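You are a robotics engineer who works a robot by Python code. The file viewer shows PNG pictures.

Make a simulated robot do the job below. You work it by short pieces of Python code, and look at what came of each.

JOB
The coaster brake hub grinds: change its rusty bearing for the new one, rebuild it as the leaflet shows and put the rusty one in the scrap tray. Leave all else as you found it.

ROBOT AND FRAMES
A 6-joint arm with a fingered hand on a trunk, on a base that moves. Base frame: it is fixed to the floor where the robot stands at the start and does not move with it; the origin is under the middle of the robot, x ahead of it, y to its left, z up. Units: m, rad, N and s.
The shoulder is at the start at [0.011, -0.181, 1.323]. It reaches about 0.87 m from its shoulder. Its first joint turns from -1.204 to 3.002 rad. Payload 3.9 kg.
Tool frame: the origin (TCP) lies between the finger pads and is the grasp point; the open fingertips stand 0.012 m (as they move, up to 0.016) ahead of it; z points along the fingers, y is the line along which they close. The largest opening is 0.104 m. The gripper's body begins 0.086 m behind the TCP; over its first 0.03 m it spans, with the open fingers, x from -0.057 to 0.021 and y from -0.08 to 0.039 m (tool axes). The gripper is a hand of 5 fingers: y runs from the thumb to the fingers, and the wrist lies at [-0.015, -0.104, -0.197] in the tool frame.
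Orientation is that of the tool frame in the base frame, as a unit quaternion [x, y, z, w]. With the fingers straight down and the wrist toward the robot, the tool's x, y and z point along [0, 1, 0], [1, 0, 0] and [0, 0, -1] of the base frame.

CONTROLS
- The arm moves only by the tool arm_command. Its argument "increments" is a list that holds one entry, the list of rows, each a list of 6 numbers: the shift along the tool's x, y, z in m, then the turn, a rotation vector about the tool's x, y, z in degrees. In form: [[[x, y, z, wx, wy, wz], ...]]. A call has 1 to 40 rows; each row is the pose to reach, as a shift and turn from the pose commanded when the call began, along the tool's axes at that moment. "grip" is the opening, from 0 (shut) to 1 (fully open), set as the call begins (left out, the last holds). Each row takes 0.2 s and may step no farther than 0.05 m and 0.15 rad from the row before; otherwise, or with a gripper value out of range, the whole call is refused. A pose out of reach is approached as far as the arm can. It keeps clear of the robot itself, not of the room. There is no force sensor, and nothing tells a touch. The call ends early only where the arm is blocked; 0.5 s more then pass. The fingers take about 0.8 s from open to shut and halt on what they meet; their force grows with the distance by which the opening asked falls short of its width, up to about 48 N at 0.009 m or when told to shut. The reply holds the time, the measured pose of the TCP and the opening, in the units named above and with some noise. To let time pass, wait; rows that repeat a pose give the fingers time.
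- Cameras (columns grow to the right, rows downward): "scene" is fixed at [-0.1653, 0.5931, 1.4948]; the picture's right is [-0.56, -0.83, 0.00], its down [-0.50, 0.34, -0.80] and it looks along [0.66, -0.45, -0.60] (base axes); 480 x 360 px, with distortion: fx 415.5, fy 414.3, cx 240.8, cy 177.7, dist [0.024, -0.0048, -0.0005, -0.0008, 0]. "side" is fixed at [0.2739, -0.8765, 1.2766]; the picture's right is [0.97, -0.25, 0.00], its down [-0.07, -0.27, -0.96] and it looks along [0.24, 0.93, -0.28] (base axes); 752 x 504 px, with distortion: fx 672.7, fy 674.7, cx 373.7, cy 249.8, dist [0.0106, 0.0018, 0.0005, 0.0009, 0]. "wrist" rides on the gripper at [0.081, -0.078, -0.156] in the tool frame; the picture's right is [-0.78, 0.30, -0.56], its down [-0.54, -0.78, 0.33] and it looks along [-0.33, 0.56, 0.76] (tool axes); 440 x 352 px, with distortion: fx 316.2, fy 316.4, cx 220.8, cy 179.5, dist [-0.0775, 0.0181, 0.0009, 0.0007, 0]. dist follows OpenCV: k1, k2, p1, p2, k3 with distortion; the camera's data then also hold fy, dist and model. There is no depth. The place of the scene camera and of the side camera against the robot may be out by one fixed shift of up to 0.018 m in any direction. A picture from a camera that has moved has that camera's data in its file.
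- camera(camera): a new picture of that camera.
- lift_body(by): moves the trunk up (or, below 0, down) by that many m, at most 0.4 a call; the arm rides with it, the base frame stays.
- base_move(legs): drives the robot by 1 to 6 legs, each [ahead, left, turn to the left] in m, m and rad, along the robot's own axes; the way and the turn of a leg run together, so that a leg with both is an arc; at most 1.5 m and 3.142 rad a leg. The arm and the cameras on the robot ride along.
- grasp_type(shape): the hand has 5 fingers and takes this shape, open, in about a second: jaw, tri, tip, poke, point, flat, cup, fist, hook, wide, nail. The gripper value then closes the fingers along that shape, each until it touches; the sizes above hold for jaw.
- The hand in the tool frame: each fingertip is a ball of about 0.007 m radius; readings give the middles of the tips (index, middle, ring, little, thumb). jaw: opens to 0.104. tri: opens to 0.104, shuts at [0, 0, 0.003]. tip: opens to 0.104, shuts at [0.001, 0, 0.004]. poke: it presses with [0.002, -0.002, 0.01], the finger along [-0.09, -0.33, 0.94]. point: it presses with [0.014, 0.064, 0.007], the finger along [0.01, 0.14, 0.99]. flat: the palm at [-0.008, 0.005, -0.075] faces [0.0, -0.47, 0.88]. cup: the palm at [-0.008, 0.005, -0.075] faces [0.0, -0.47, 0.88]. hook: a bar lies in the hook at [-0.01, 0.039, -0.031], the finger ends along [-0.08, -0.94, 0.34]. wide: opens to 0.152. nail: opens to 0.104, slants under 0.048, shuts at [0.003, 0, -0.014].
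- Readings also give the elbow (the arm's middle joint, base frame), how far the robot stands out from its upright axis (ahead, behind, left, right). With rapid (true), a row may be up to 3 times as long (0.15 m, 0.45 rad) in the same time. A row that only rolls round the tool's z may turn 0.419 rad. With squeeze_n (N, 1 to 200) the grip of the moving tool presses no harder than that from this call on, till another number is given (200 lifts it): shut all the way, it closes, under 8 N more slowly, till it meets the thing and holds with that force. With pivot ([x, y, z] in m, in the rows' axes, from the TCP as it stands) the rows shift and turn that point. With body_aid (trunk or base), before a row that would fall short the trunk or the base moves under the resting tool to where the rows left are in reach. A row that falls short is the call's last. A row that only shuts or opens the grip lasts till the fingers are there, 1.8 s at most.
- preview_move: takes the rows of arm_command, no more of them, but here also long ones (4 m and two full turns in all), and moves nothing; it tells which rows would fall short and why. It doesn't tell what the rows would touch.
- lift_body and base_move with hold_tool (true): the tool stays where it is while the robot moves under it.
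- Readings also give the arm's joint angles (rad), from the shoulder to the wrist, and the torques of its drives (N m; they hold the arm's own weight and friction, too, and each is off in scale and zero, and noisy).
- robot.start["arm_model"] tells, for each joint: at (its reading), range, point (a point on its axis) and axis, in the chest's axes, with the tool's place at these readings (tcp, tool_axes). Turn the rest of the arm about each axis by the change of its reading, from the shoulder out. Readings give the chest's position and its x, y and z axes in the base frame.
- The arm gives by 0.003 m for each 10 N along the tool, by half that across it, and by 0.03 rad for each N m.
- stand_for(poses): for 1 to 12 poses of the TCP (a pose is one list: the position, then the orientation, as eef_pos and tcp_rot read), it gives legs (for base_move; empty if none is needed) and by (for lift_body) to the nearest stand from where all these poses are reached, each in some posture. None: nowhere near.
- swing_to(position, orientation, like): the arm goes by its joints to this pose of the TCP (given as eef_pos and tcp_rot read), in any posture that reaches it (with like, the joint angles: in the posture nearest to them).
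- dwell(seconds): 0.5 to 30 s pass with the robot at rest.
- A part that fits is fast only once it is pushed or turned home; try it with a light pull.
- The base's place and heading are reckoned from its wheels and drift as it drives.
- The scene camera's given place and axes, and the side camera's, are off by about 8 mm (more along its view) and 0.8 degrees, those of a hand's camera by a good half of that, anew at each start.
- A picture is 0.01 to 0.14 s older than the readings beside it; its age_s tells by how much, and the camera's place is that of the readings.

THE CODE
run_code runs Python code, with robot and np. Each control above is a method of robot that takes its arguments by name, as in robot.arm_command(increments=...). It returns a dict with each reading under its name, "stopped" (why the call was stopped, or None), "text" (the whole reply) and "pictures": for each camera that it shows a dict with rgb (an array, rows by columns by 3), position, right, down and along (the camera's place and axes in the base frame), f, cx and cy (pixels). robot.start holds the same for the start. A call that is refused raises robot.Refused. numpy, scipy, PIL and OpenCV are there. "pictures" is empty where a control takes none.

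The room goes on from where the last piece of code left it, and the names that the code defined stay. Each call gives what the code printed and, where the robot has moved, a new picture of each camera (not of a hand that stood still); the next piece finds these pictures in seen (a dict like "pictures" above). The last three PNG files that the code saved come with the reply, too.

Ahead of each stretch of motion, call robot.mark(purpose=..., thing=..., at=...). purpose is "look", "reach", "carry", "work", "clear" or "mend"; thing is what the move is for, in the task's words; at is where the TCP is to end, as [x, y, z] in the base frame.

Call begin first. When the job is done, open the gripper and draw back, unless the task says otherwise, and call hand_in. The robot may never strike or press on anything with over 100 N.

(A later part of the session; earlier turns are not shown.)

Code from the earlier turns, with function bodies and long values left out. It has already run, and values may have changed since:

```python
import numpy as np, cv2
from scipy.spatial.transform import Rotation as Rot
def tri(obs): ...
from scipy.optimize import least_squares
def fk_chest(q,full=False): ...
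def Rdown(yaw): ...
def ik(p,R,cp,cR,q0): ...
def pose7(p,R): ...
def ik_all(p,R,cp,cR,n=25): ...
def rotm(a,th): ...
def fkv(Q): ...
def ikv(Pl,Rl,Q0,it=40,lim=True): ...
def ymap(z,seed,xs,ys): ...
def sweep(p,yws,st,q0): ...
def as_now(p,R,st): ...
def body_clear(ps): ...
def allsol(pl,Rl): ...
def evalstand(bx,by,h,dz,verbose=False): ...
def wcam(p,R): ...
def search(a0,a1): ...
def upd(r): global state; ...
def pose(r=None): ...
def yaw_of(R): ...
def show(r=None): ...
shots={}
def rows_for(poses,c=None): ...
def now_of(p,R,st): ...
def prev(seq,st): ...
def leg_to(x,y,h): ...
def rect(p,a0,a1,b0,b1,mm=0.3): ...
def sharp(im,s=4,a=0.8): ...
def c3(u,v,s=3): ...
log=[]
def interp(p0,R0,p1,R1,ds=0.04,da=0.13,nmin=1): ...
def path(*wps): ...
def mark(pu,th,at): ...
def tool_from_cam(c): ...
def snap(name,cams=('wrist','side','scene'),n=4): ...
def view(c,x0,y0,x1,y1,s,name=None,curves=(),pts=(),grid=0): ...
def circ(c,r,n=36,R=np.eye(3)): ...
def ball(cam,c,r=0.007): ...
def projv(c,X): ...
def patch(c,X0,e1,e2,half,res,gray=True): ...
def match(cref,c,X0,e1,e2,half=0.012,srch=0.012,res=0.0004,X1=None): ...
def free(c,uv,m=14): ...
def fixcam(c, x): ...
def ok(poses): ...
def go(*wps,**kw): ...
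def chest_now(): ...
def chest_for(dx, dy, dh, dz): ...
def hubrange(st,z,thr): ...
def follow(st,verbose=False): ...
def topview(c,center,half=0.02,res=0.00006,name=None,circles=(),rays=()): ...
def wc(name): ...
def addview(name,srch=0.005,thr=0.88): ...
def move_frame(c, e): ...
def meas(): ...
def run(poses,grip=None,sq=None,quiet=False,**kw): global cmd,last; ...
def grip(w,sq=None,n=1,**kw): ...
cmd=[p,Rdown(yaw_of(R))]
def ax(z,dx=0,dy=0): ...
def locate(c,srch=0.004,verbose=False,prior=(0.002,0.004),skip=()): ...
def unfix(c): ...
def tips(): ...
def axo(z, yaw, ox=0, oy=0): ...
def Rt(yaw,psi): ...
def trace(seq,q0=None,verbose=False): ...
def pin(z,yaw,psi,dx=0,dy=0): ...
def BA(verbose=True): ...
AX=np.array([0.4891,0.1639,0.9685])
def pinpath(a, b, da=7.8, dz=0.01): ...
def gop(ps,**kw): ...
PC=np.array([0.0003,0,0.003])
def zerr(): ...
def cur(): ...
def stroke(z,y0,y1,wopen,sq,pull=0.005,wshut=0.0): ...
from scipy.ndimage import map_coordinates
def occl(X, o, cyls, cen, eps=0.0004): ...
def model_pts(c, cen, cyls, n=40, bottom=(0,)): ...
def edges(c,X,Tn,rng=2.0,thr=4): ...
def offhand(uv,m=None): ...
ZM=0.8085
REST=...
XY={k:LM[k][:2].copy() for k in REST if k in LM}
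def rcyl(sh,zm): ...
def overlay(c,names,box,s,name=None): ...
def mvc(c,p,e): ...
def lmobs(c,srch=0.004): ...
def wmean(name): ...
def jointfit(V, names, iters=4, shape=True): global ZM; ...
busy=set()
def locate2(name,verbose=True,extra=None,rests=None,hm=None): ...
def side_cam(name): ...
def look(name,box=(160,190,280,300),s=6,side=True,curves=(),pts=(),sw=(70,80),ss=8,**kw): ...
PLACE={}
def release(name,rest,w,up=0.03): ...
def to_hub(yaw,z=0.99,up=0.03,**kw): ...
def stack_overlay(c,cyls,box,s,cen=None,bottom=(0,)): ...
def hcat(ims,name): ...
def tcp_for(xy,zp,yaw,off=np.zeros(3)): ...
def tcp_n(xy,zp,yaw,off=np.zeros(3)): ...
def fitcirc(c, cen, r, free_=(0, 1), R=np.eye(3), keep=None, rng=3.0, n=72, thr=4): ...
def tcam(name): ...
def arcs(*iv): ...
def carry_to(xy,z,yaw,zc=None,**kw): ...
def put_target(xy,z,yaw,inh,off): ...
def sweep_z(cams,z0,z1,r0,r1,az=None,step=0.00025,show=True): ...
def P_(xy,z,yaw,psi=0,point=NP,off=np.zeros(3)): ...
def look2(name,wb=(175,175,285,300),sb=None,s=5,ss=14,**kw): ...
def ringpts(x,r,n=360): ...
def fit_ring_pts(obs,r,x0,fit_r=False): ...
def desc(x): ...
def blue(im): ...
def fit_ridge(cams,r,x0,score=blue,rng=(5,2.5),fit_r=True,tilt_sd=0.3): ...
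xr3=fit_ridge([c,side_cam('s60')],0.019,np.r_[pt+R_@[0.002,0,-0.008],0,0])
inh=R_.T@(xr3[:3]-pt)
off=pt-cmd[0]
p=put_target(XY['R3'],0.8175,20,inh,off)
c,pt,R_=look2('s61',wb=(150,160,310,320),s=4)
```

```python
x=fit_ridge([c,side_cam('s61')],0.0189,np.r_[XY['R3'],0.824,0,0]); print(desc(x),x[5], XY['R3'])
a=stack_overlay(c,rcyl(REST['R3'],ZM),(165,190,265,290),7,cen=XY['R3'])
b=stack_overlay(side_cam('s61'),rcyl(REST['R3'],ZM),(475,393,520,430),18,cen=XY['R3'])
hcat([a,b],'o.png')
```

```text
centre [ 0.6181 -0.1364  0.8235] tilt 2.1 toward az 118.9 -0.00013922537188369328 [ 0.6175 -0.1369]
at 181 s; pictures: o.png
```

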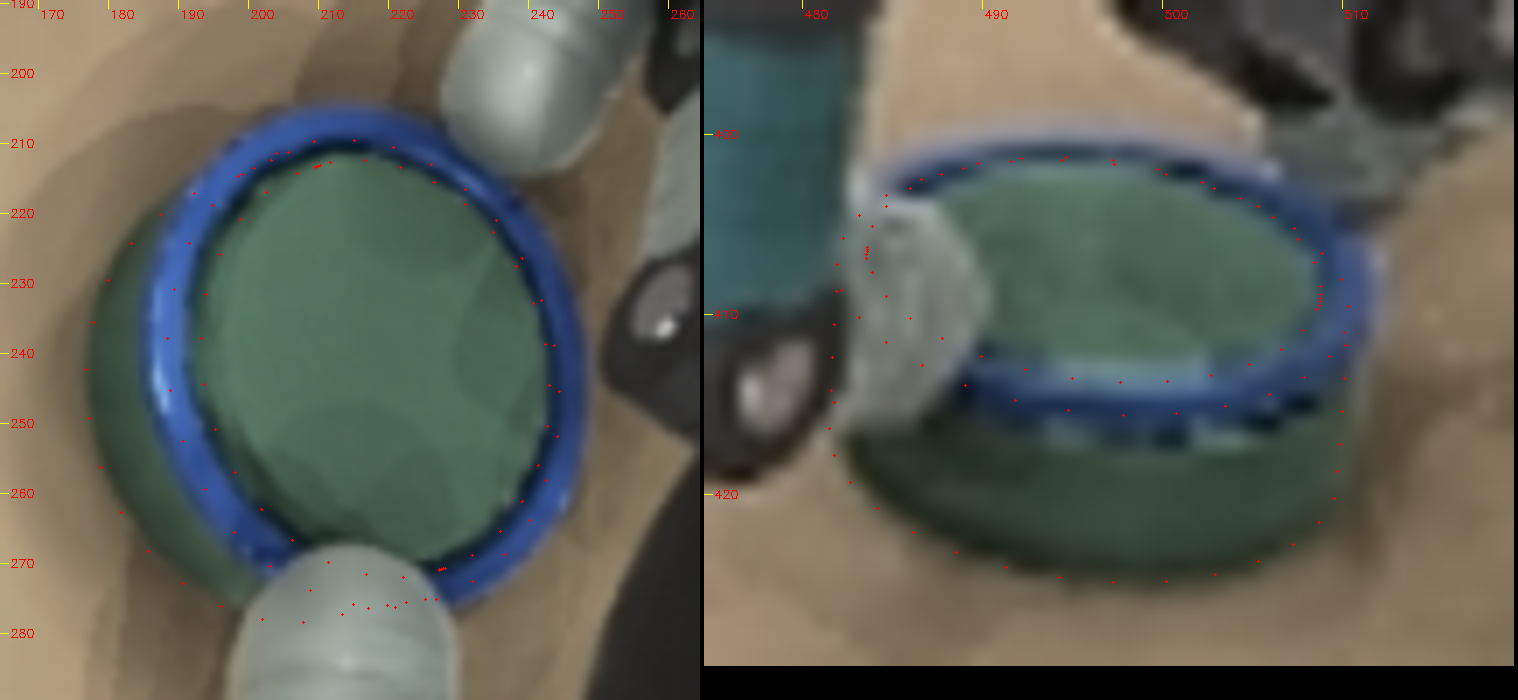

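```python
for l in log[-75:]:
    ft=np.array(l[9])*1e3
    print('%.1f'%l[0],'cmd',l[1].round(4),'yaw %.0f'%yaw_of(l[2]),'w %.1f'%(l[5]*1e3),'I',ft[0].round(1),'M',ft[1].round(1),'T',ft[4].round(1))
print(list(shots.keys()))
```

```text
2.8]
71.7 cmd [0.4891 0.1636 0.9652] yaw -6 w 14.9 I [ 1.  13.2  3.3] M [ -7.3  -2.9 -52.2] T [  0.1 -12.6   2. ]
73.6 cmd [0.4894 0.164  0.9712] yaw 119 w 12.1 I [ 0.8 12.3  3.6] M [ -8.1  -3.2 -57.6] T [  0.  -12.1   2.5]
75.6 cmd [0.4891 0.1636 0.9658] yaw -6 w 30.5 I [ 0.6 20.3  4. ] M [ -9.   -3.4 -46.8] T [ -0.4 -21.8   2.9]
76.9 cmd [0.4891 0.1636 0.9658] yaw -6 w 15.5 I [ 0.  12.   4.2] M [ -9.1  -4.2 -51. ] T [  0.3 -13.8   2.6]
78.9 cmd [0.4894 0.164  0.9718] yaw 119 w 12.1 I [ 1.8 10.9  4. ] M [ -7.9  -2.2 -57.4] T [  0.6 -13.9   1.7]
80.7 cmd [0.4891 0.1636 0.9661] yaw -6 w 28.9 I [-0.8 20.7  3.7] M [ -8.   -4.2 -48.6] T [  0.7 -21.7   3.4]
81.9 cmd [0.4891 0.1636 0.9661] yaw -6 w 16.5 I [ 1.2 12.4  2.5] M [ -8.2  -4.  -50.4] T [  0.9 -13.9   2.3]
83.8 cmd [0.4894 0.164  0.9721] yaw 119 w 12.3 I [ 2.3 10.9  3.2] M [ -8.2  -2.9 -57.4] T [  0.3 -13.    1.8]
85.7 cmd [0.4891 0.1636 0.966 ] yaw -6 w 30.4 I [ 0.3 21.6  4.1] M [ -8.5  -4.1 -47.6] T [  0.8 -22.2   3.6]
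87.1 cmd [0.4891 0.1636 0.966 ] yaw -6 w 13.7 I [ 1.8 12.7  4.3] M [ -9.6  -3.8 -50.9] T [  0.  -13.5   2.5]
88.8 cmd [0.4894 0.164  0.972 ] yaw 119 w 13.8 I [ 1.2 11.9  3.7] M [ -7.9  -1.7 -58.1] T [  0.9 -12.2   2.4]
90.7 cmd [0.4891 0.1636 0.9664] yaw -6 w 30.5 I [ 0.7 20.9  4.2] M [ -8.2  -4.2 -46.9] T [ -0.7 -22.6   3.4]
92.1 cmd [0.4891 0.1636 0.9664] yaw -6 w 16.3 I [ 1.3 13.4  3.3] M [ -8.3  -2.9 -50.9] T [  0.2 -13.5   2. ]
94.1 cmd [0.4894 0.164  0.9724] yaw 119 w 13.4 I [ 1.1 12.   2.8] M [ -8.2  -1.9 -57.8] T [  1.1 -12.4   2.1]
96.0 cmd [0.4891 0.1636 0.9667] yaw -6 w 31.2 I [-0.4 21.5  4.3] M [ -7.4  -2.7 -48. ] T [  0.4 -22.4   2.3]
97.4 cmd [0.4891 0.1636 0.9667] yaw -6 w 18.6 I [ 1.4 12.9  3. ] M [ -8.   -4.2 -50.2] T [  0.5 -13.1   2.1]
99.1 cmd [0.4894 0.164  0.9727] yaw 119 w 12.5 I [ 0.7 12.2  3.1] M [ -8.   -3.1 -57.9] T [  2.  -11.3   2.9]
101.0 cmd [0.4891 0.1636 0.967 ] yaw -6 w 30.1 I [ 0.9 22.   4.5] M [ -9.4  -3.5 -46.9] T [ -0.3 -21.4   3.1]
102.4 cmd [0.4891 0.1636 0.967 ] yaw -6 w 10.0 I [ 0.3 11.6  4.3] M [ -9.4  -3.3 -51.3] T [ -0.5 -13.2   3.2]
104.1 cmd [0.4894 0.164  0.973 ] yaw 119 w 9.1 I [ 0.5 11.1  4.3] M [ -7.5  -1.5 -58. ] T [  2.2 -10.9   2.9]
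106.0 cmd [0.4891 0.1636 0.9674] yaw -6 w 26.5 I [ 0.1 20.5  4. ] M [ -7.9  -4.  -47.7] T [  0.1 -21.3   2.8]
107.4 cmd [0.4891 0.1636 0.9674] yaw -6 w 10.2 I [ 1.8 11.8  4.3] M [ -7.8  -3.9 -51.8] T [  0.2 -12.9   3. ]
109.3 cmd [0.4894 0.164  0.9734] yaw 119 w 10.3 I [ 1.9 10.6  3.8] M [ -7.7  -3.1 -59.3] T [  0.2 -12.9   3. ]
111.6 cmd [0.486 0.085 0.985] yaw 70 w 10.4 I [ 1.9 10.6  3.8] M [ -7.7  -3.1 -59.3] T [  1.6 -12.8   3.1]
114.5 cmd [ 0.4826 -0.0202  0.866 ] yaw 20 w 10.4 I [ 1.9 10.6  3.8] M [ -7.7  -3.1 -59.3] T [  0.8 -12.4   3.4]
115.9 cmd [ 0.4814 -0.0229  0.8328] yaw 20 w 10.4 I [ 1.9 10.6  3.8] M [ -7.7  -3.1 -59.3] T [  0.8 -12.4   3.4]
117.4 cmd [ 0.4814 -0.0229  0.8328] yaw 20 w 26.2 I [ 0.9 21.9  4.1] M [ -8.9  -4.2 -47.2] T [ -0.3 -21.1   2.9]
120.2 cmd [0.4891 0.1639 0.985 ] yaw 20 w 34.5 I [ 0.2 24.7  4.1] M [ -8.9  -4.2 -47.2] T [  0.  -25.9   2.8]
121.9 cmd [0.4904 0.1623 0.9562] yaw 20 w 33.5 I [-0.1 23.7  3.2] M [ -8.9  -4.2 -47.2] T [ -0.3 -24.4   3.1]
123.2 cmd [0.4904 0.1623 0.9562] yaw 20 w 17.5 I [-0.1 15.   3.7] M [ -8.6  -4.5 -52.8] T [  0.3 -18.4   3.1]
124.2 cmd [0.4904 0.1623 0.9642] yaw 20 w 18.2 I [ 0.3 11.4  3.4] M [ -7.8  -3.2 -55.4] T [  0.3 -18.4   3.1]
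124.9 cmd [0.4904 0.1623 0.9572] yaw 20 w 16.1 I [0.6 9.7 2.9] M [ -7.2  -2.6 -58.7] T [  0.  -16.7   3. ]
126.5 cmd [0.4904 0.1623 0.9572] yaw 20 w 37.8 I [-0.7 24.9  3.8] M [ -9.   -4.4 -48. ] T [  0.2 -25.5   3.7]
127.3 cmd [0.4891 0.1639 0.985 ] yaw 20 w 37.7 I [-0.7 24.9  3.8] M [ -8.8  -4.4 -46.5] T [  0.2 -25.5   3.7]
130.4 cmd [0.4891 0.1639 0.985 ] yaw 20 w 34.2 I [  1.8  24.3 -13.2] M [ -8.8  -4.4 -46.5] T [  1.  -25.6 -14.7]
131.6 cmd [0.49   0.162  0.9423] yaw 20 w 34.3 I [  1.8  24.3 -13.2] M [ -8.8  -4.4 -46.5] T [  1.  -25.6 -14.7]
132.9 cmd [0.49   0.162  0.9423] yaw 20 w 19.0 I [  3.2  16.  -14. ] M [ -9.1  -3.8 -52.1] T [  3.2 -17.5 -14.7]
133.7 cmd [0.49   0.162  0.9513] yaw 20 w 17.4 I [  3.5  15.1 -13.3] M [ -9.4  -3.1 -57.4] T [  3.2 -17.5 -14.7]
134.7 cmd [0.49   0.162  0.9733] yaw 20 w 17.5 I [  3.5  15.1 -13.3] M [ -9.1  -2.3 -58.1] T [  3.2 -17.5 -14.7]
137.9 cmd [ 0.5143 -0.1367  0.835 ] yaw 20 w 18.1 I [  3.7  14.4 -13.7] M [ -9.1  -2.3 -58.1] T [  1.2 -18.  -13.9]
139.4 cmd [ 0.5134 -0.137   0.8145] yaw 20 w 17.8 I [  3.7  14.4 -13.7] M [ -9.1  -2.3 -58.1] T [  2.4 -18.2 -15.2]
140.7 cmd [ 0.5134 -0.137   0.8145] yaw 20 w 33.8 I [  2.7  23.7 -12.9] M [ -8.3  -3.8 -47.7] T [  1.9 -25.2 -15.4]
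144.1 cmd [0.4891 0.1639 0.975 ] yaw 20 w 47.3 I [  1.4  31.5 -14.1] M [ -9.   -4.4 -47.1] T [  0.4 -30.7 -14.3]
145.8 cmd [0.4893 0.1622 0.9211] yaw 20 w 47.3 I [  1.4  31.5 -14.1] M [ -8.8  -3.9 -49.4] T [  0.4 -30.7 -14.3]
147.2 cmd [0.4893 0.1622 0.9211] yaw 20 w 34.8 I [  1.8  24.  -14. ] M [ -8.8  -4.2 -52. ] T [  1.3 -25.3 -14.7]
148.5 cmd [0.4893 0.1622 0.9321] yaw 20 w 24.9 I [  3.   16.5 -15.3] M [ -9.8  -1.6 -58.1] T [  2.2 -19.8 -16.8]
149.9 cmd [0.4893 0.1622 0.9321] yaw 20 w 45.6 I [  0.9  30.2 -14.1] M [ -8.8  -4.3 -47.6] T [  0.6 -31.3 -14.8]
151.1 cmd [0.489  0.1632 0.9319] yaw -5 w 45.6 I [  0.9  30.2 -14.1] M [ -9.8  -4.7 -46.6] T [  0.6 -31.3 -14.8]
152.2 cmd [0.489  0.1622 0.9199] yaw -5 w 45.6 I [  0.9  30.2 -14.1] M [ -8.1  -4.4 -49. ] T [  0.6 -31.3 -14.8]
153.7 cmd [0.489  0.1622 0.9199] yaw -5 w 33.7 I [  1.3  23.  -14. ] M [ -9.4  -2.5 -49.2] T [  2.2 -27.3 -15.6]
155.0 cmd [0.489  0.1622 0.9309] yaw -5 w 26.9 I [  3.1  19.1 -15. ] M [ -7.9  -3.9 -52.1] T [  2.2 -18.5 -15.5]
156.3 cmd [0.489  0.1622 0.9309] yaw -5 w 44.6 I [  1.2  30.1 -13.7] M [ -8.2  -4.1 -49.1] T [  1.5 -30.3 -14.8]
158.0 cmd [0.4891 0.1639 0.985 ] yaw 20 w 44.6 I [  1.2  30.1 -13.7] M [ -8.2  -4.1 -49.1] T [  1.5 -30.3 -14.8]
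160.4 cmd [0.4892 0.1622 0.9297] yaw 19 w 90.3 I [ 0.5 47.1  5.6] M [ -8.8  -3.9 -46.6] T [ -0.9 -52.    2.8]
161.8 cmd [0.4892 0.1622 0.9297] yaw 19 w 51.7 I [ 1.4 34.8  4.2] M [ -9.2  -4.3 -53.1] T [ -1.6 -35.    4.5]
162.7 cmd [0.4892 0.1622 0.9337] yaw 19 w 58.4 I [ 0.4 37.9  4.1] M [ -9.   -2.9 -57.6] T [ -2.  -35.4   2.6]
164.2 cmd [0.4892 0.1622 0.9367] yaw 19 w 43.5 I [ 0.4 29.6  2.5] M [ -9.   -0.8 -63.1] T [  0.5 -27.2   1.7]
165.0 cmd [0.4892 0.1622 0.9367] yaw 19 w 56.7 I [-0.3 37.6  3.9] M [ -7.6  -1.2 -61.4] T [  1.1 -34.5   1.5]
165.8 cmd [0.4892 0.1622 0.9367] yaw 19 w 64.9 I [-0.5 41.3  4.1] M [ -7.6  -3.7 -47.6] T [ -0.5 -39.1   3.2]
167.1 cmd [0.4892 0.1622 0.9367] yaw 19 w 87.2 I [ 0.  51.3  4.3] M [ -8.7  -3.5 -47.2] T [ -0.3 -51.6   4. ]
168.7 cmd [0.4974 0.1471 0.9539] yaw 27 w 87.6 I [ 0.  51.3  4.3] M [ -8.3  -4.4 -46.6] T [ -0.3 -51.6   4. ]
171.0 cmd [0.4974 0.1471 0.9539] yaw 27 w 46.8 I [  1.   30.9 -13.6] M [ -7.9  -3.8 -46.4] T [  1.1 -31.5 -14.3]
172.5 cmd [0.4904 0.1606 0.9346] yaw 27 w 47.0 I [  1.   30.9 -13.6] M [ -7.9  -3.8 -46.4] T [  1.1 -31.5 -14.3]
174.0 cmd [0.4904 0.1606 0.9346] yaw 27 w 34.7 I [  2.2  25.  -14.2] M [ -7.8  -2.9 -54.1] T [  2.  -26.1 -14.9]
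175.0 cmd [0.4918 0.158  0.9386] yaw 27 w 33.9 I [  2.2  25.  -14.2] M [ -8.   -2.9 -55. ] T [  0.9 -26.  -15.2]
177.1 cmd [0.4896 0.1625 0.979 ] yaw 20 w 34.1 I [  2.2  25.  -14.2] M [ -8.5  -2.6 -57.6] T [  0.9 -26.  -15.2]
179.9 cmd [ 0.618  -0.1383  0.838 ] yaw 20 w 33.9 I [  2.2  25.  -14.2] M [ -8.5  -2.6 -57.6] T [  0.9 -26.4 -13.5]
181.2 cmd [ 0.618  -0.1408  0.8161] yaw 20 w 33.7 I [  2.2  25.  -14.2] M [ -8.3  -3.4 -53.9] T [  0.9 -26.4 -13.5]
['s1', 's2', 's3', 's4', 's5', 's6', 's7', 's8', 's9', 's10', 's11', 's12', 's13', 's14', 's15', 's16', 's17', 's18', 's19', 's20', 's21', 's22', 's23', 's24', 's25', 'tmp', 's26', 's27', 's28', 's29', 's30', 's31', 's32', 's33', 's34', 's35', 's36', 's37', 's38', 's39', 's40', 's41', 's42', 's43', 's44', 's45', 's46', 's47', 's48', 's49', 's50', 's51', 's52', 's53', 's54', 's55', 's56', 's57', 's58', 's59', 's60', 's61']
at 181 s; pictures: none, as the robot has not moved
```

```python
release('blue ring','R3',0.046)
SPC=np.array([0.4898,0.1611,0.934])
p,R=P_(SPC,0.934,15,17,PC)
hov=p+np.array([0,0,0.052])
go((cmd[0]+[0,0,0.03],20,0.015),quiet=True)
mark('reach','sprocket',p)
v=cmd[0][:2]-AX[:2]; v/=np.linalg.norm(v)
go((np.r_[AX[:2]+v*0.11,0.975],Rt(16,12),0.045,0.145),(hov,R,0.04,0.145),grip=0.086)
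c,pt,R_=look2('s62',wb=(130,170,290,330),s=5,ss=10)
tips()
```

```text
t182.6 [ 0.6198 -0.141   0.8166] yaw 20.3 err [ 1.8 -0.2  0.5] [0.11 0.26 0.32] w44.1 I [  1.5  30.1 -14.4] T [  0.8 -31.3 -13.9] 
t185.7 [0.4917 0.1604 0.9894] yaw 15.3 err [1.6 0.4 0.6] [-0.06 -0.05  0.29] w87.9 I [ 0.  50.3  4.2] T [  0.7 -50.9   3.3] 
s62 true [0.491  0.1598 0.99  ] yaw 15.31 -cmd [ 0.9 -0.2  1.2] sd [0.32 0.2  0.3 ] 26 2
tips [[0.0, 50.3, 4.2], [-7.9, -2.6, -47.3], [0.7, -50.9, 3.3]] tau [16.74, 1.37, -0.08, 5.41, -0.47, 1.09, 0.03]
at 186 s; pictures: scene, wrist, side, s62.png
```

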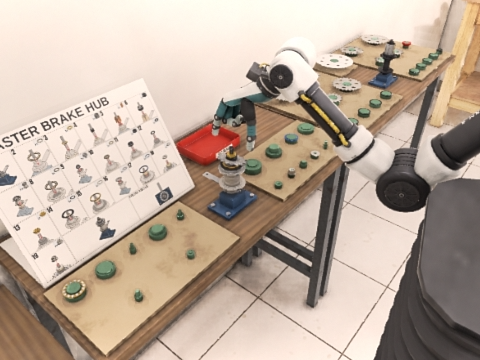

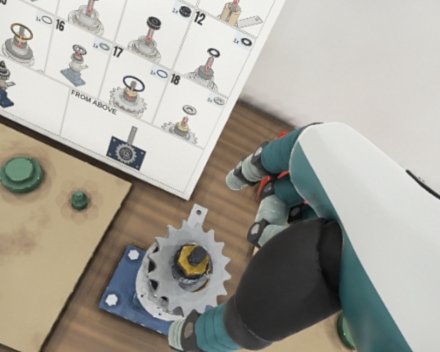

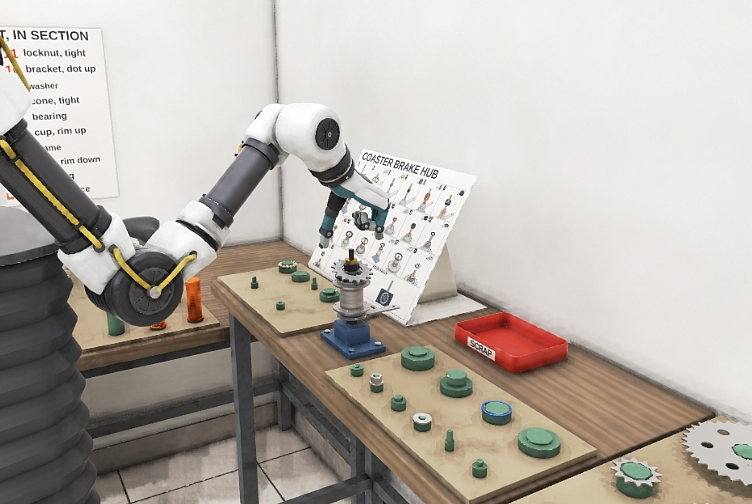

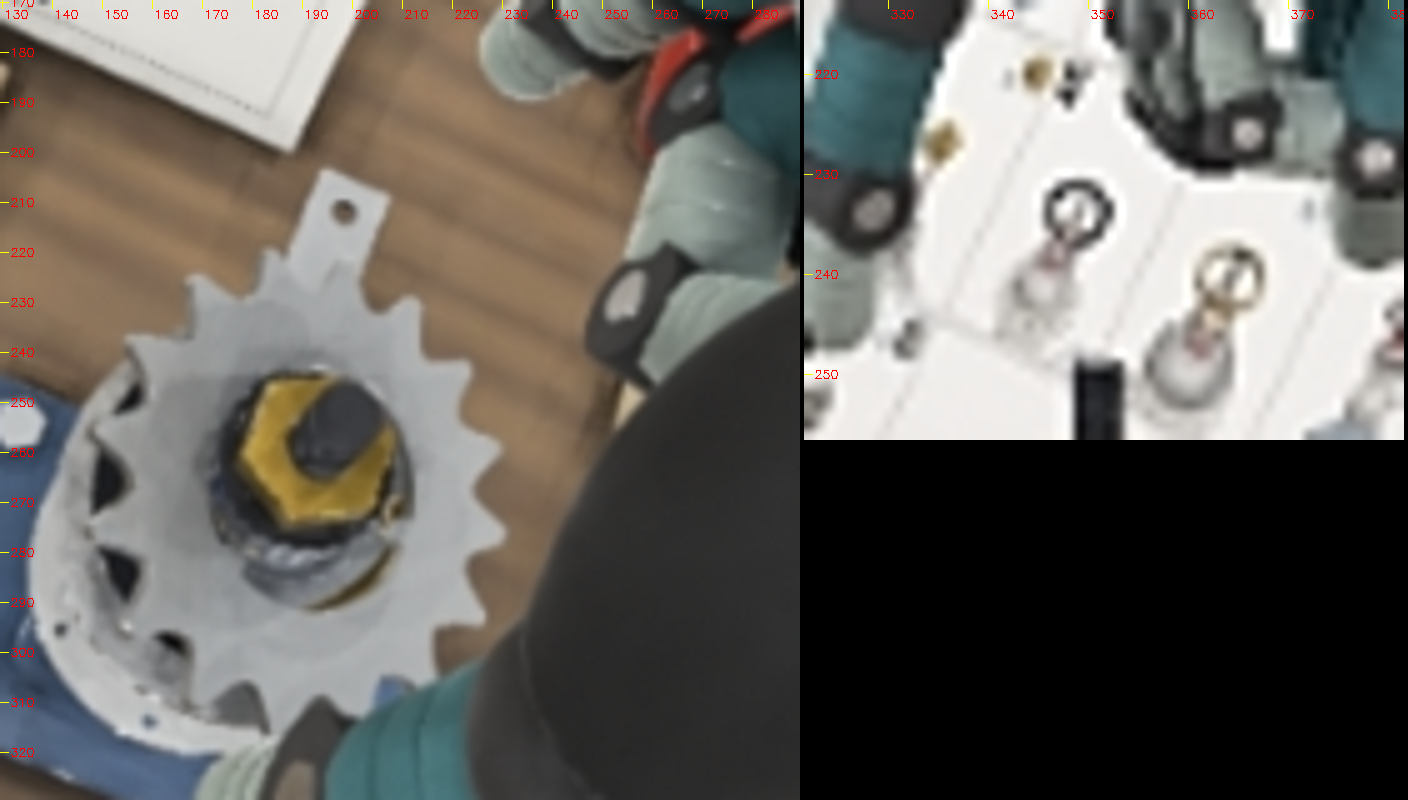

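```python
cd=side_cam('s62')
hcat([view(c,138,210,240,325,8,grid=10),view(cd,325,243,380,300,15,grid=5)],'o.png')
```

```text
at 186 s; pictures: o.png
```

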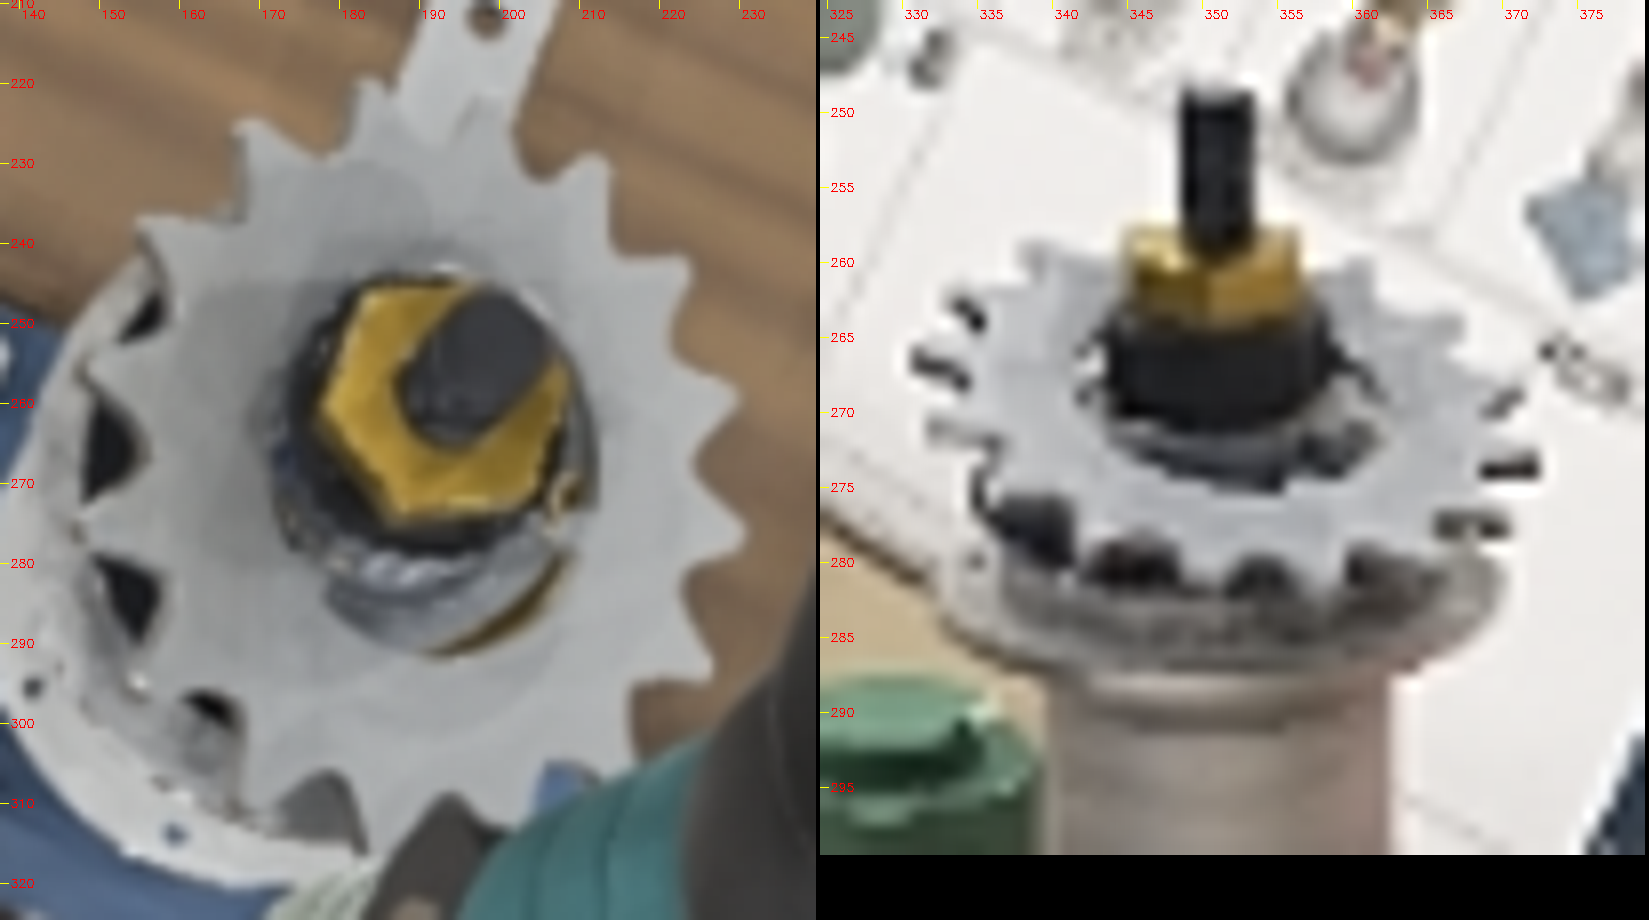

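```python
def gear(x,k,r):
    M=Rot.from_rotvec([x[3],x[4],0]).as_matrix(); a=x[5]-np.radians(22.5)*np.asarray(k,float)
    return x[:3]+np.c_[r*np.cos(a),r*np.sin(a),0*a]@M.T
def fit_gear(c,tipsU,rootsU,x0,side=None,rt=0.035,rr=0.0285,zsd=None):
    kt=list(tipsU); Ut=np.array([tipsU[k] for k in kt]); kr=list(rootsU); Ur=np.array([rootsU[k] for k in kr])
    def f(x):
        o=[((projv(c,gear(x,kt,rt+x[6]))-Ut)/0.6).ravel()]
        if kr: o.append(((projv(c,gear(x,kr,rr+x[7]))-Ur)/0.9).ravel())
        if side is not None:
            uv=projv(side[0],gear(x,range(16),rt+x[6]))
            for u in side[1]: o.append((uv[np.argmin(np.linalg.norm(uv-u,axis=1))]-u)/0.6)
        if zsd: o.append([(x[2]-x0[2])/zsd])
        return np.r_[np.concatenate(o),x[6:8]/0.0005]
    s=least_squares(f,np.r_[x0[:6],0,0],x_scale=[1e-3]*3+[.03]*3+[1e-3]*2,loss='cauchy'); return s.x,np.sqrt((s.fun**2).mean())
T={0:(184,219.2),2:(212.3,229.3),3:(223,242),4:(229.7,258.5),5:(230.5,276.3),6:(226,293.7),9:(183,316.5),12:(147.7,275),13:(148.3,255.5),14:(155.3,237.3),15:(168,224.8)}
Rr={2.5:(215,240.5),3.5:(222,252),4.5:(224.3,266.5),5.5:(222.7,280.5),6.5:(216.8,295),8.5:(193.5,309),9.5:(179,306),10.5:(166.5,298),11.5:(158,283),12.5:(156,266.5),13.5:(159.5,250),14.5:(167.8,236.5),15.5:(178.5,229.5),1.5:(205,232.3)}
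SU=np.array([(330.8,266),(333,262),(338.5,259),(360.5,260),(367,264),(371,268.5),(372.3,273),(370.3,277),(332,270.5),(358,282),(350,282)])
x0=np.r_[SPC+[0,0,0.001],0.28,0.08,np.radians(20)]
best=None
for ph in range(-10,60,10):
    x0[5]=np.radians(ph); x,e=fit_gear(c,T,Rr,x0,(cd,SU))
    if best is None or e<best[1]: best=(x,e)
x,e=best; print(desc(x),'phase',np.degrees(x[5]),x[6:],e)
G=[(gear(x,range(16),0.035+x[6]),(255,0,0)),(gear(x,np.arange(16)+.5,0.0285+x[7]),(0,255,0))]
hcat([view(c,138,210,240,325,7,curves=G,grid=10),view(cd,325,243,380,300,14,curves=G,grid=5)],'o.png')
for k in np.arange(16)+.5:
    q=gear(x,[k],0.03)[0]; print(k,q.round(4),'az %.1f'%np.degrees(np.arctan2(*(q-x[:3])[1::-1])))
xg=x
```

```text
centre [0.4899 0.1606 0.9348] tilt 18.6 toward az -74.7 phase 51.59286393712539 [0.     0.0003] 0.7667052645756781
0.5 [0.513  0.1794 0.9388] az 39.2
1.5 [0.5185 0.1698 0.9352] az 17.7
2.5 [0.5197 0.1587 0.9315] az -3.7
3.5 [0.5164 0.148  0.9283] az -25.6
4.5 [0.509  0.1391 0.9261] az -48.5
5.5 [0.4987 0.1336 0.9252] az -72.0
6.5 [0.4871 0.1321 0.9258] az -95.7
7.5 [0.476  0.135  0.9277] az -118.7
8.5 [0.4669 0.1418 0.9307] az -140.8
9.5 [0.4614 0.1515 0.9343] az -162.3
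10.5 [0.4602 0.1626 0.938 ] az 176.3
11.5 [0.4635 0.1733 0.9412] az 154.4
12.5 [0.4709 0.1821 0.9434] az 131.5
13.5 [0.4812 0.1877 0.9443] az 108.0
14.5 [0.4928 0.1891 0.9438] az 84.3
15.5 [0.5039 0.1862 0.9418] az 61.3
at 186 s; pictures: o.png
```

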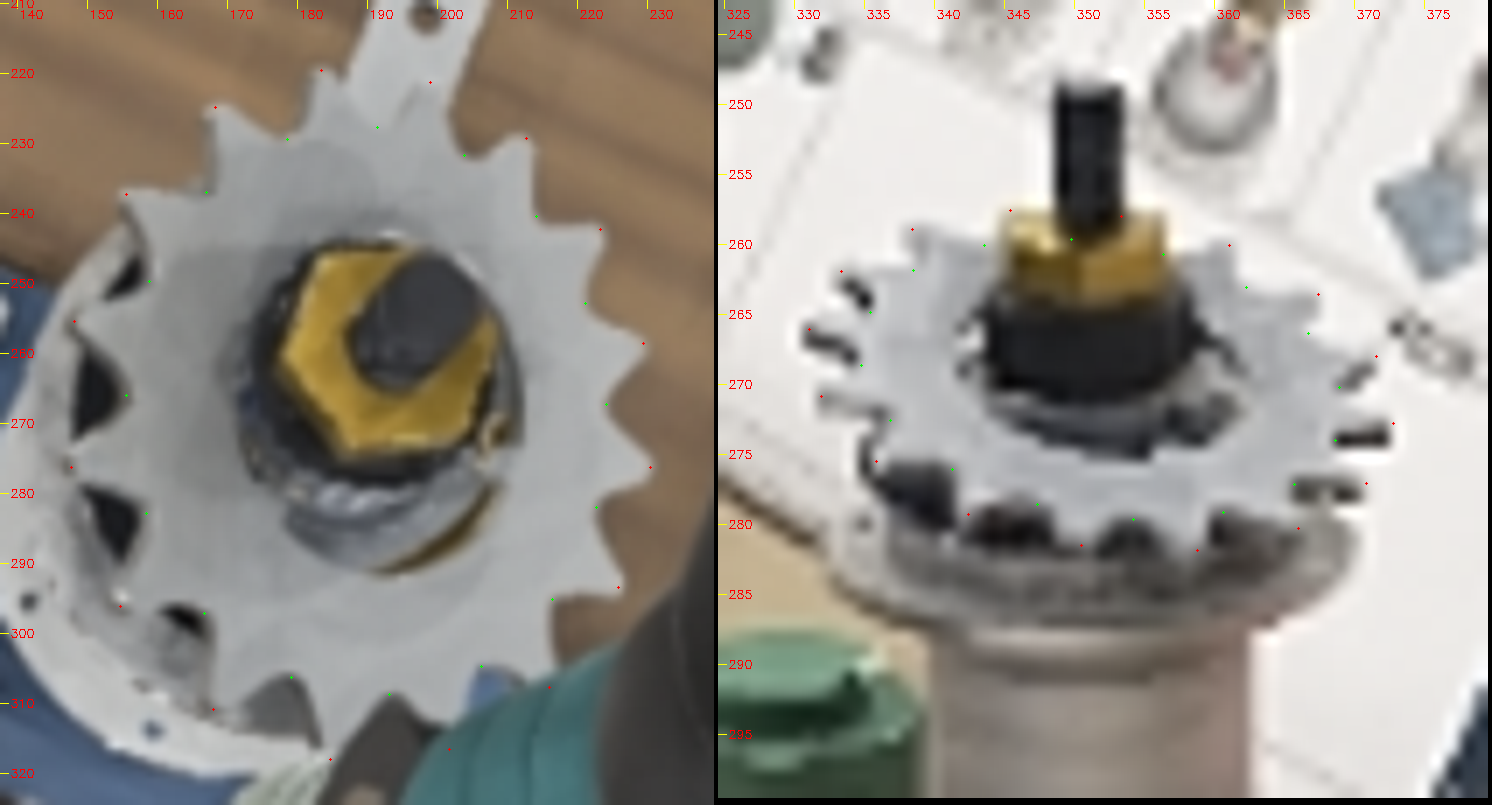

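```python
off=pt-cmd[0]; print(off)
n_=ringpts(xg,1,4)[1]; mid=xg[:3]-0.001*n_
upd(robot.grasp_type(shape='tip'))
p,R=P_(mid,mid[2],17.7,18.5,(0.0,0,0.0038),off)
mark('reach','sprocket',p)
go((p+[0,0,0.012],R,0.02),(p,R,0.006),grip=0.082)
c,pt,R_=look2('s63',wb=(150,160,310,320),s=4,ss=12)
print('pinch true',pt+R_@[0,0,0.0038],'want',mid)
```

```text
[ 0.0009 -0.0002  0.0012]
t188.1 [0.4904 0.1598 0.9366] yaw 17.7 err [ 1.  -0.2  0.3] [ 0.11  0.05 -0.04] w89.2 I [-0.3 46.   5.8] T [  0.7 -49.1   3.5] 
s63 true [0.4896 0.16   0.9373] yaw 17.80 -cmd [ 0.3 -0.   1. ] sd [0.24 0.19 0.35] 19 2
pinch true [0.4893 0.1612 0.9337] want [0.4899 0.1609 0.9338]
at 189 s; pictures: scene, wrist, side, s63.png
```

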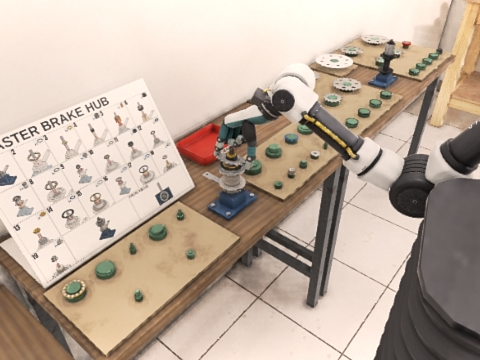

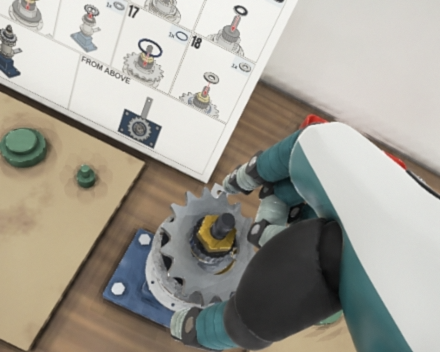

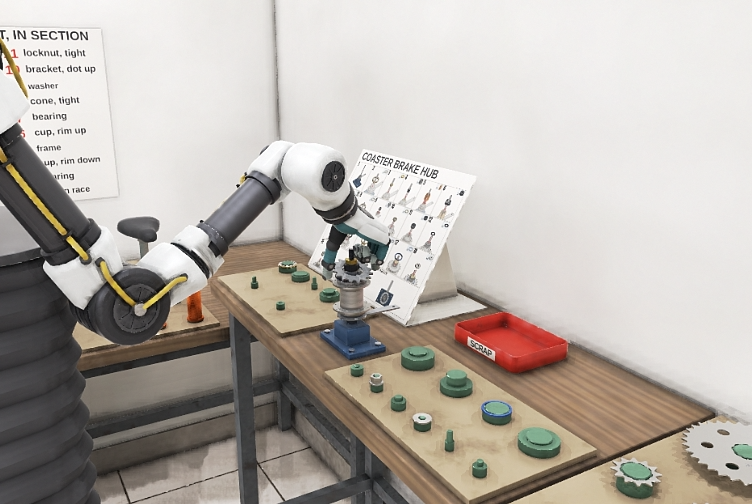

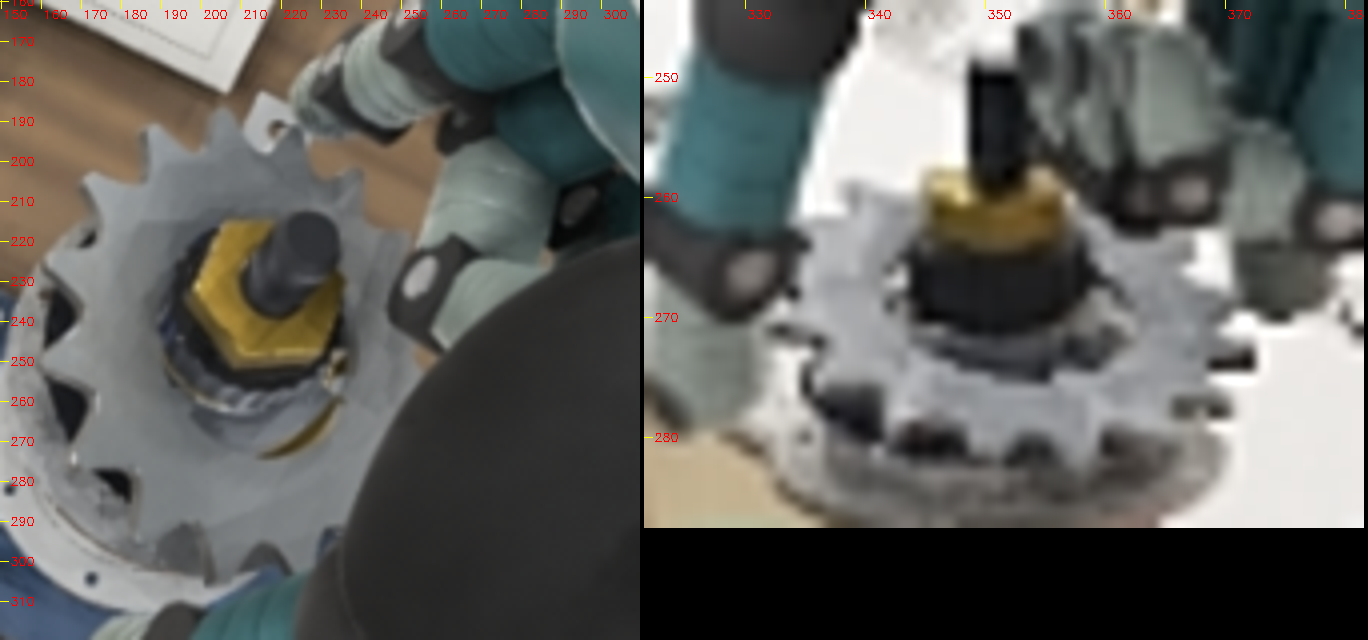

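```python
grip(0.0,7)
c,pt,R_=look2('s64',wb=(150,160,310,320),s=4,ss=12); tips()
```

```text
t191.0 [0.489  0.1596 0.9382] yaw 17.7 err [-0.4 -0.4  1.9] [ 0.16 -0.02 -0.02] w78.9 I [ 0.  43.7  5.8] T [ -0.3 -36.4   2.3] 
s64 true [0.4891 0.1598 0.938 ] yaw 17.75 -cmd [-0.3 -0.2  1.7] sd [0.23 0.16 0.26] 19 2
tips [[0.0, 43.7, 5.8], [-8.8, -2.8, -55.3], [-0.3, -36.4, 2.3]] tau [16.78, 1.76, -0.04, 5.56, -0.56, 1.06, 0.0]
at 192 s; pictures: scene, wrist, side, s64.png
```

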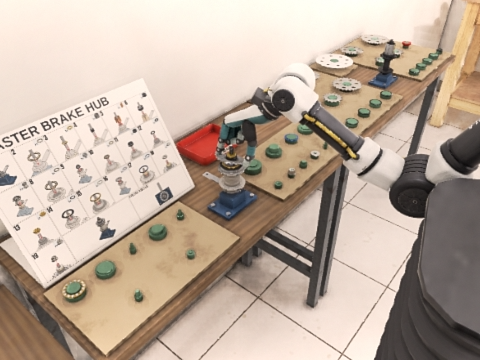

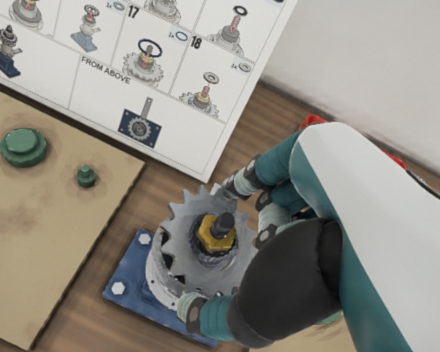

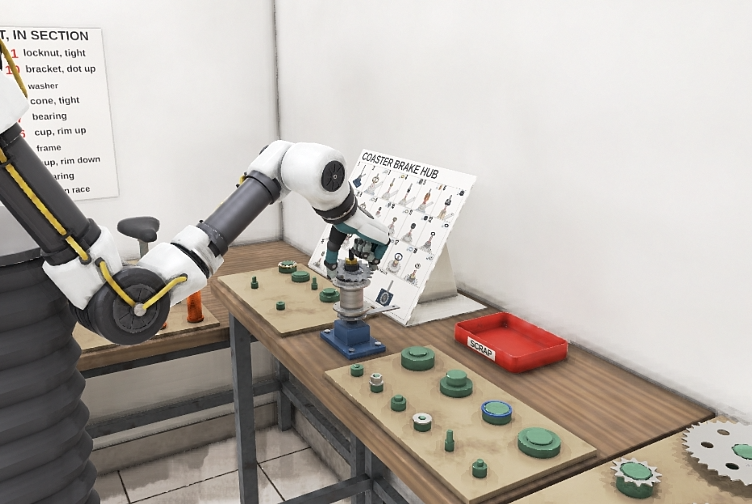

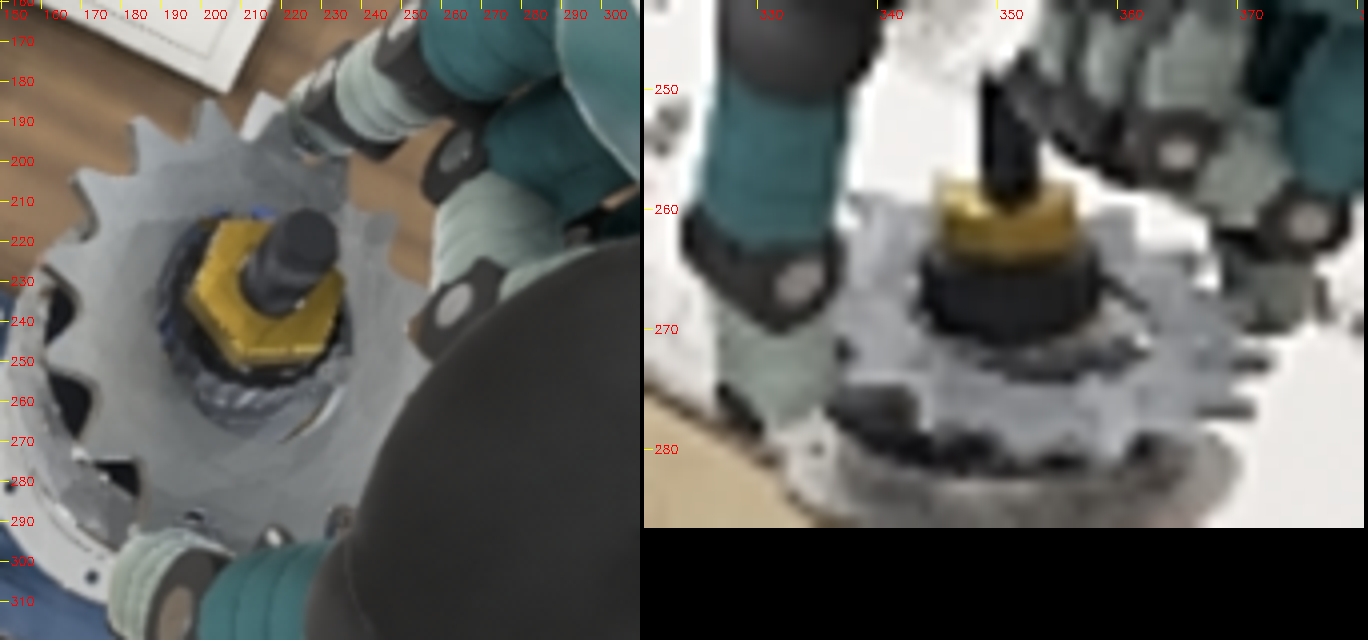

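```python
def tipcurves(name,pt,R_):
    ft=np.array(shots[name]['state']['fingertips']); return [pt+R_@ft[i] for i in (0,4)]
c63,p63,R63=locate2('s63',verbose=False)
G=[(gear(xg,range(16),0.035),(255,0,0)),(gear(xg,np.arange(16)+.5,0.0288),(0,255,0))]
a=view(c63,150,170,265,315,6,curves=G,pts=tipcurves('s63',p63,R63),grid=10)
b=view(c,150,170,265,315,6,curves=G,pts=tipcurves('s64',pt,R_),grid=10)
hcat([a,b],'o.png')
```

```text
at 192 s; pictures: o.png
```

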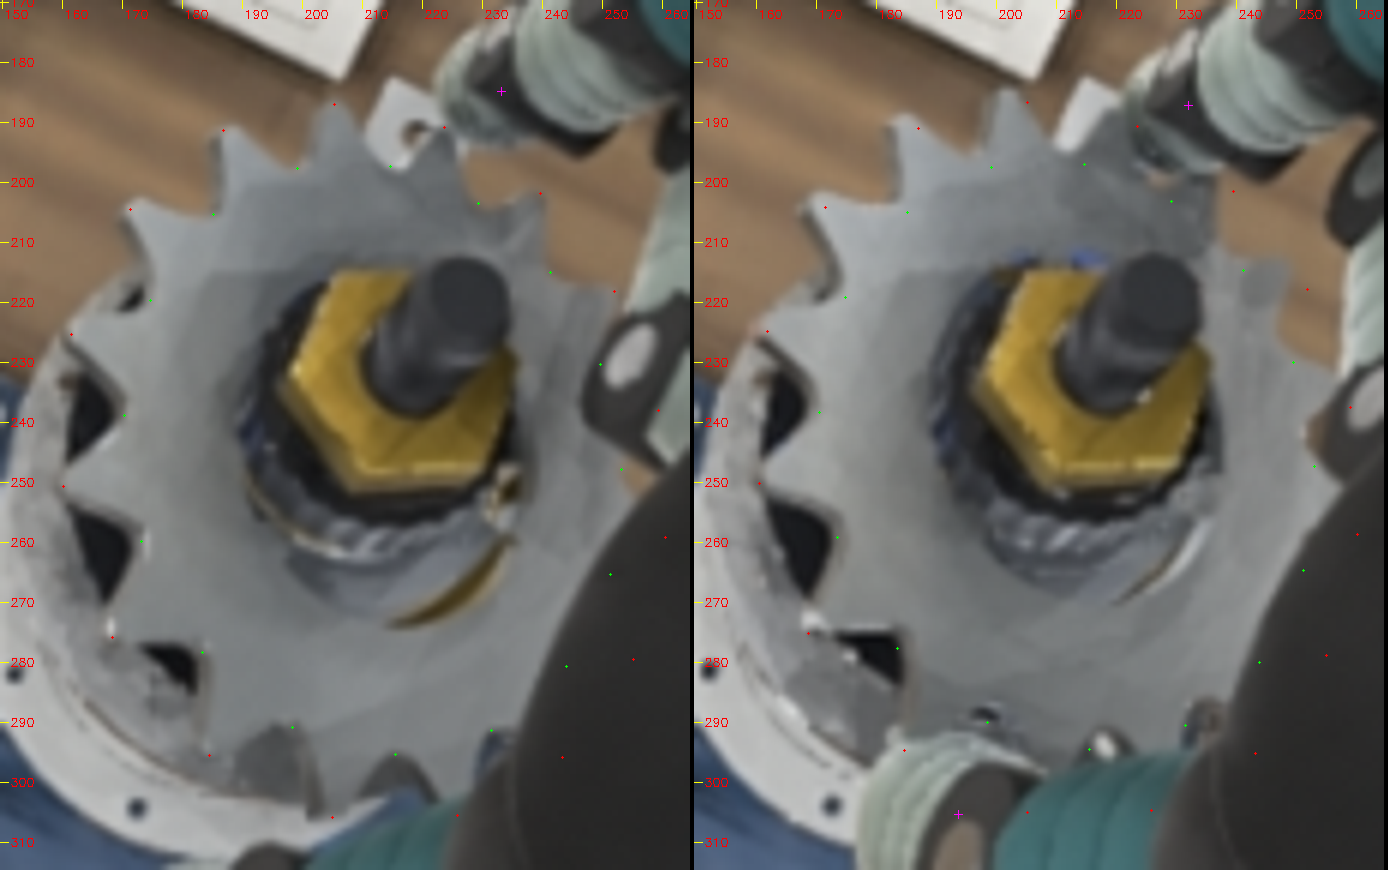

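```python
SPI=np.array([0.0,0.0036,0.004]); off=np.array([0.0003,0,0.001])
print('centre now',pt+R_@SPI)
mark('carry','sprocket',np.r_[XY['R1'],0.832])
ps=[P_((0.4905,0.1625),0.9365,17.7,13,SPI,off),P_(AX,0.940,17.7,6,SPI,off),P_(AX,0.945,17.7,0,SPI,off),P_(AX,0.952,17.7,0,SPI,off),P_(AX,0.962,17.7,0,SPI,off),P_(AX,0.974,17.7,0,SPI,off),P_(AX,0.984,17.7,0,SPI,off)]
gop(ps)
c,pt,R_=look2('s65',wb=(150,160,310,320),s=4,ss=12); tips()
```

```text
centre now [0.4921 0.1621 0.9342]
t194.4 [0.4839 0.1638 0.989 ] yaw 17.8 err [-1.5  1.   2. ] [0.32 0.23 0.1 ] w51.1 I [-0.2 40.5  3.3] T [  0.4 -21.8   3.2] 
s65 true [0.4852 0.163  0.9882] yaw 17.72 -cmd [-0.2  0.2  1.2] sd [0.28 0.23 0.26] 21 2
tips [[-0.2, 40.5, 3.3], [-8.9, -4.1, -47.4], [0.4, -21.8, 3.2]] tau [18.59, -1.27, -0.09, 4.94, -0.74, 1.01, 0.04]
at 196 s; pictures: scene, wrist, side, s65.png
```

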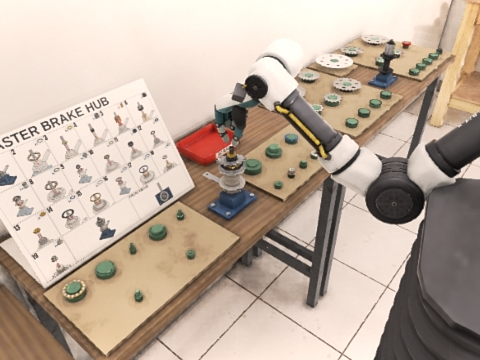

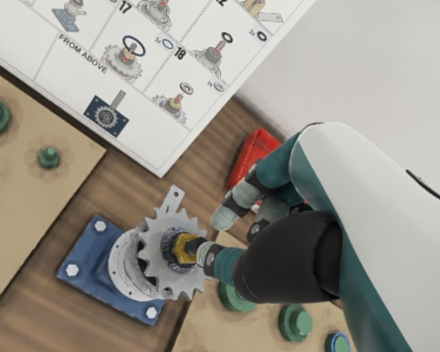

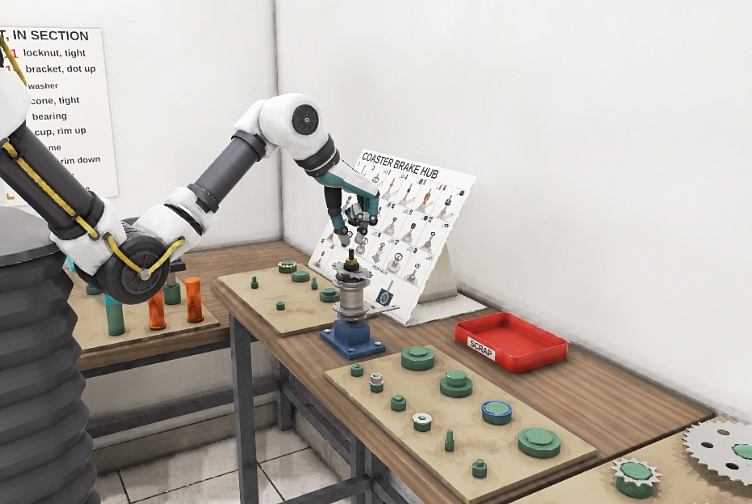

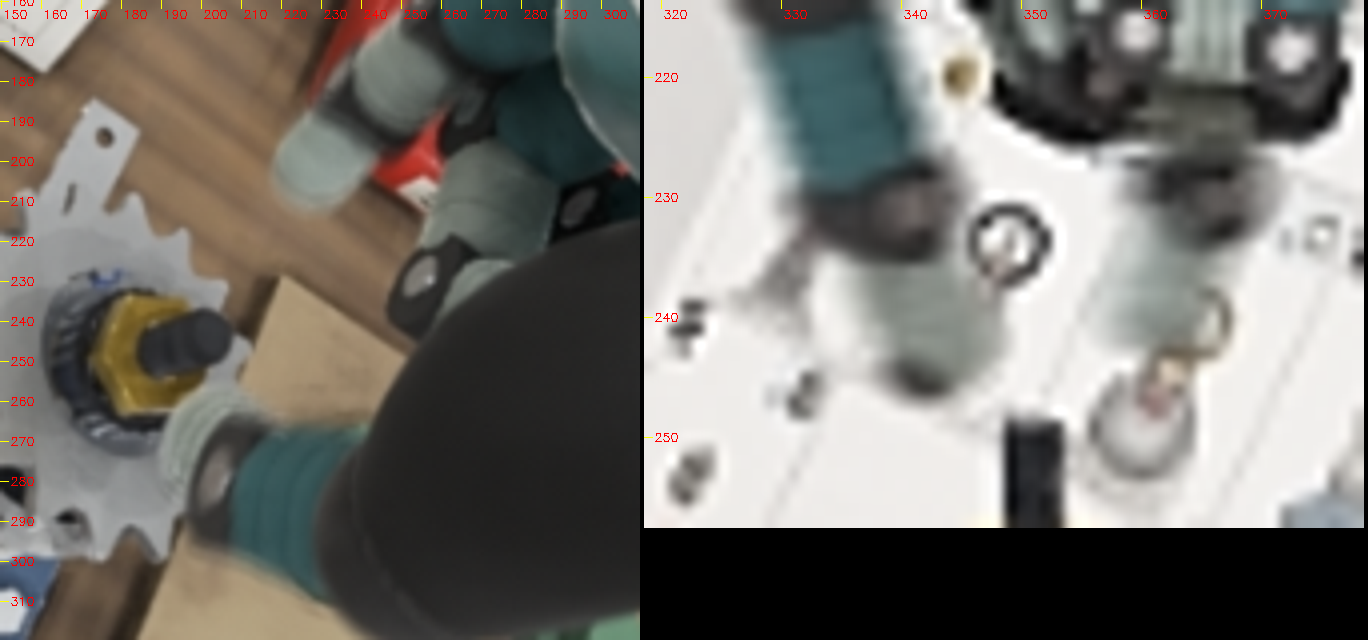

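```python
c,pt,R_=look2('s66',wb=(125,195,230,310),sb=(325,243,380,300),s=8,ss=15)
r=robot.camera(camera='wrist'); print({k:r[k] for k in r if k in('gripper_width','fingertips','time_s')})
```

```text
s66 true [0.4852 0.1628 0.9881] yaw 17.75 -cmd [-0.2  0.   1.1] sd [0.3  0.24 0.29] 20 2
{}
at 196 s; pictures: s66.png
```

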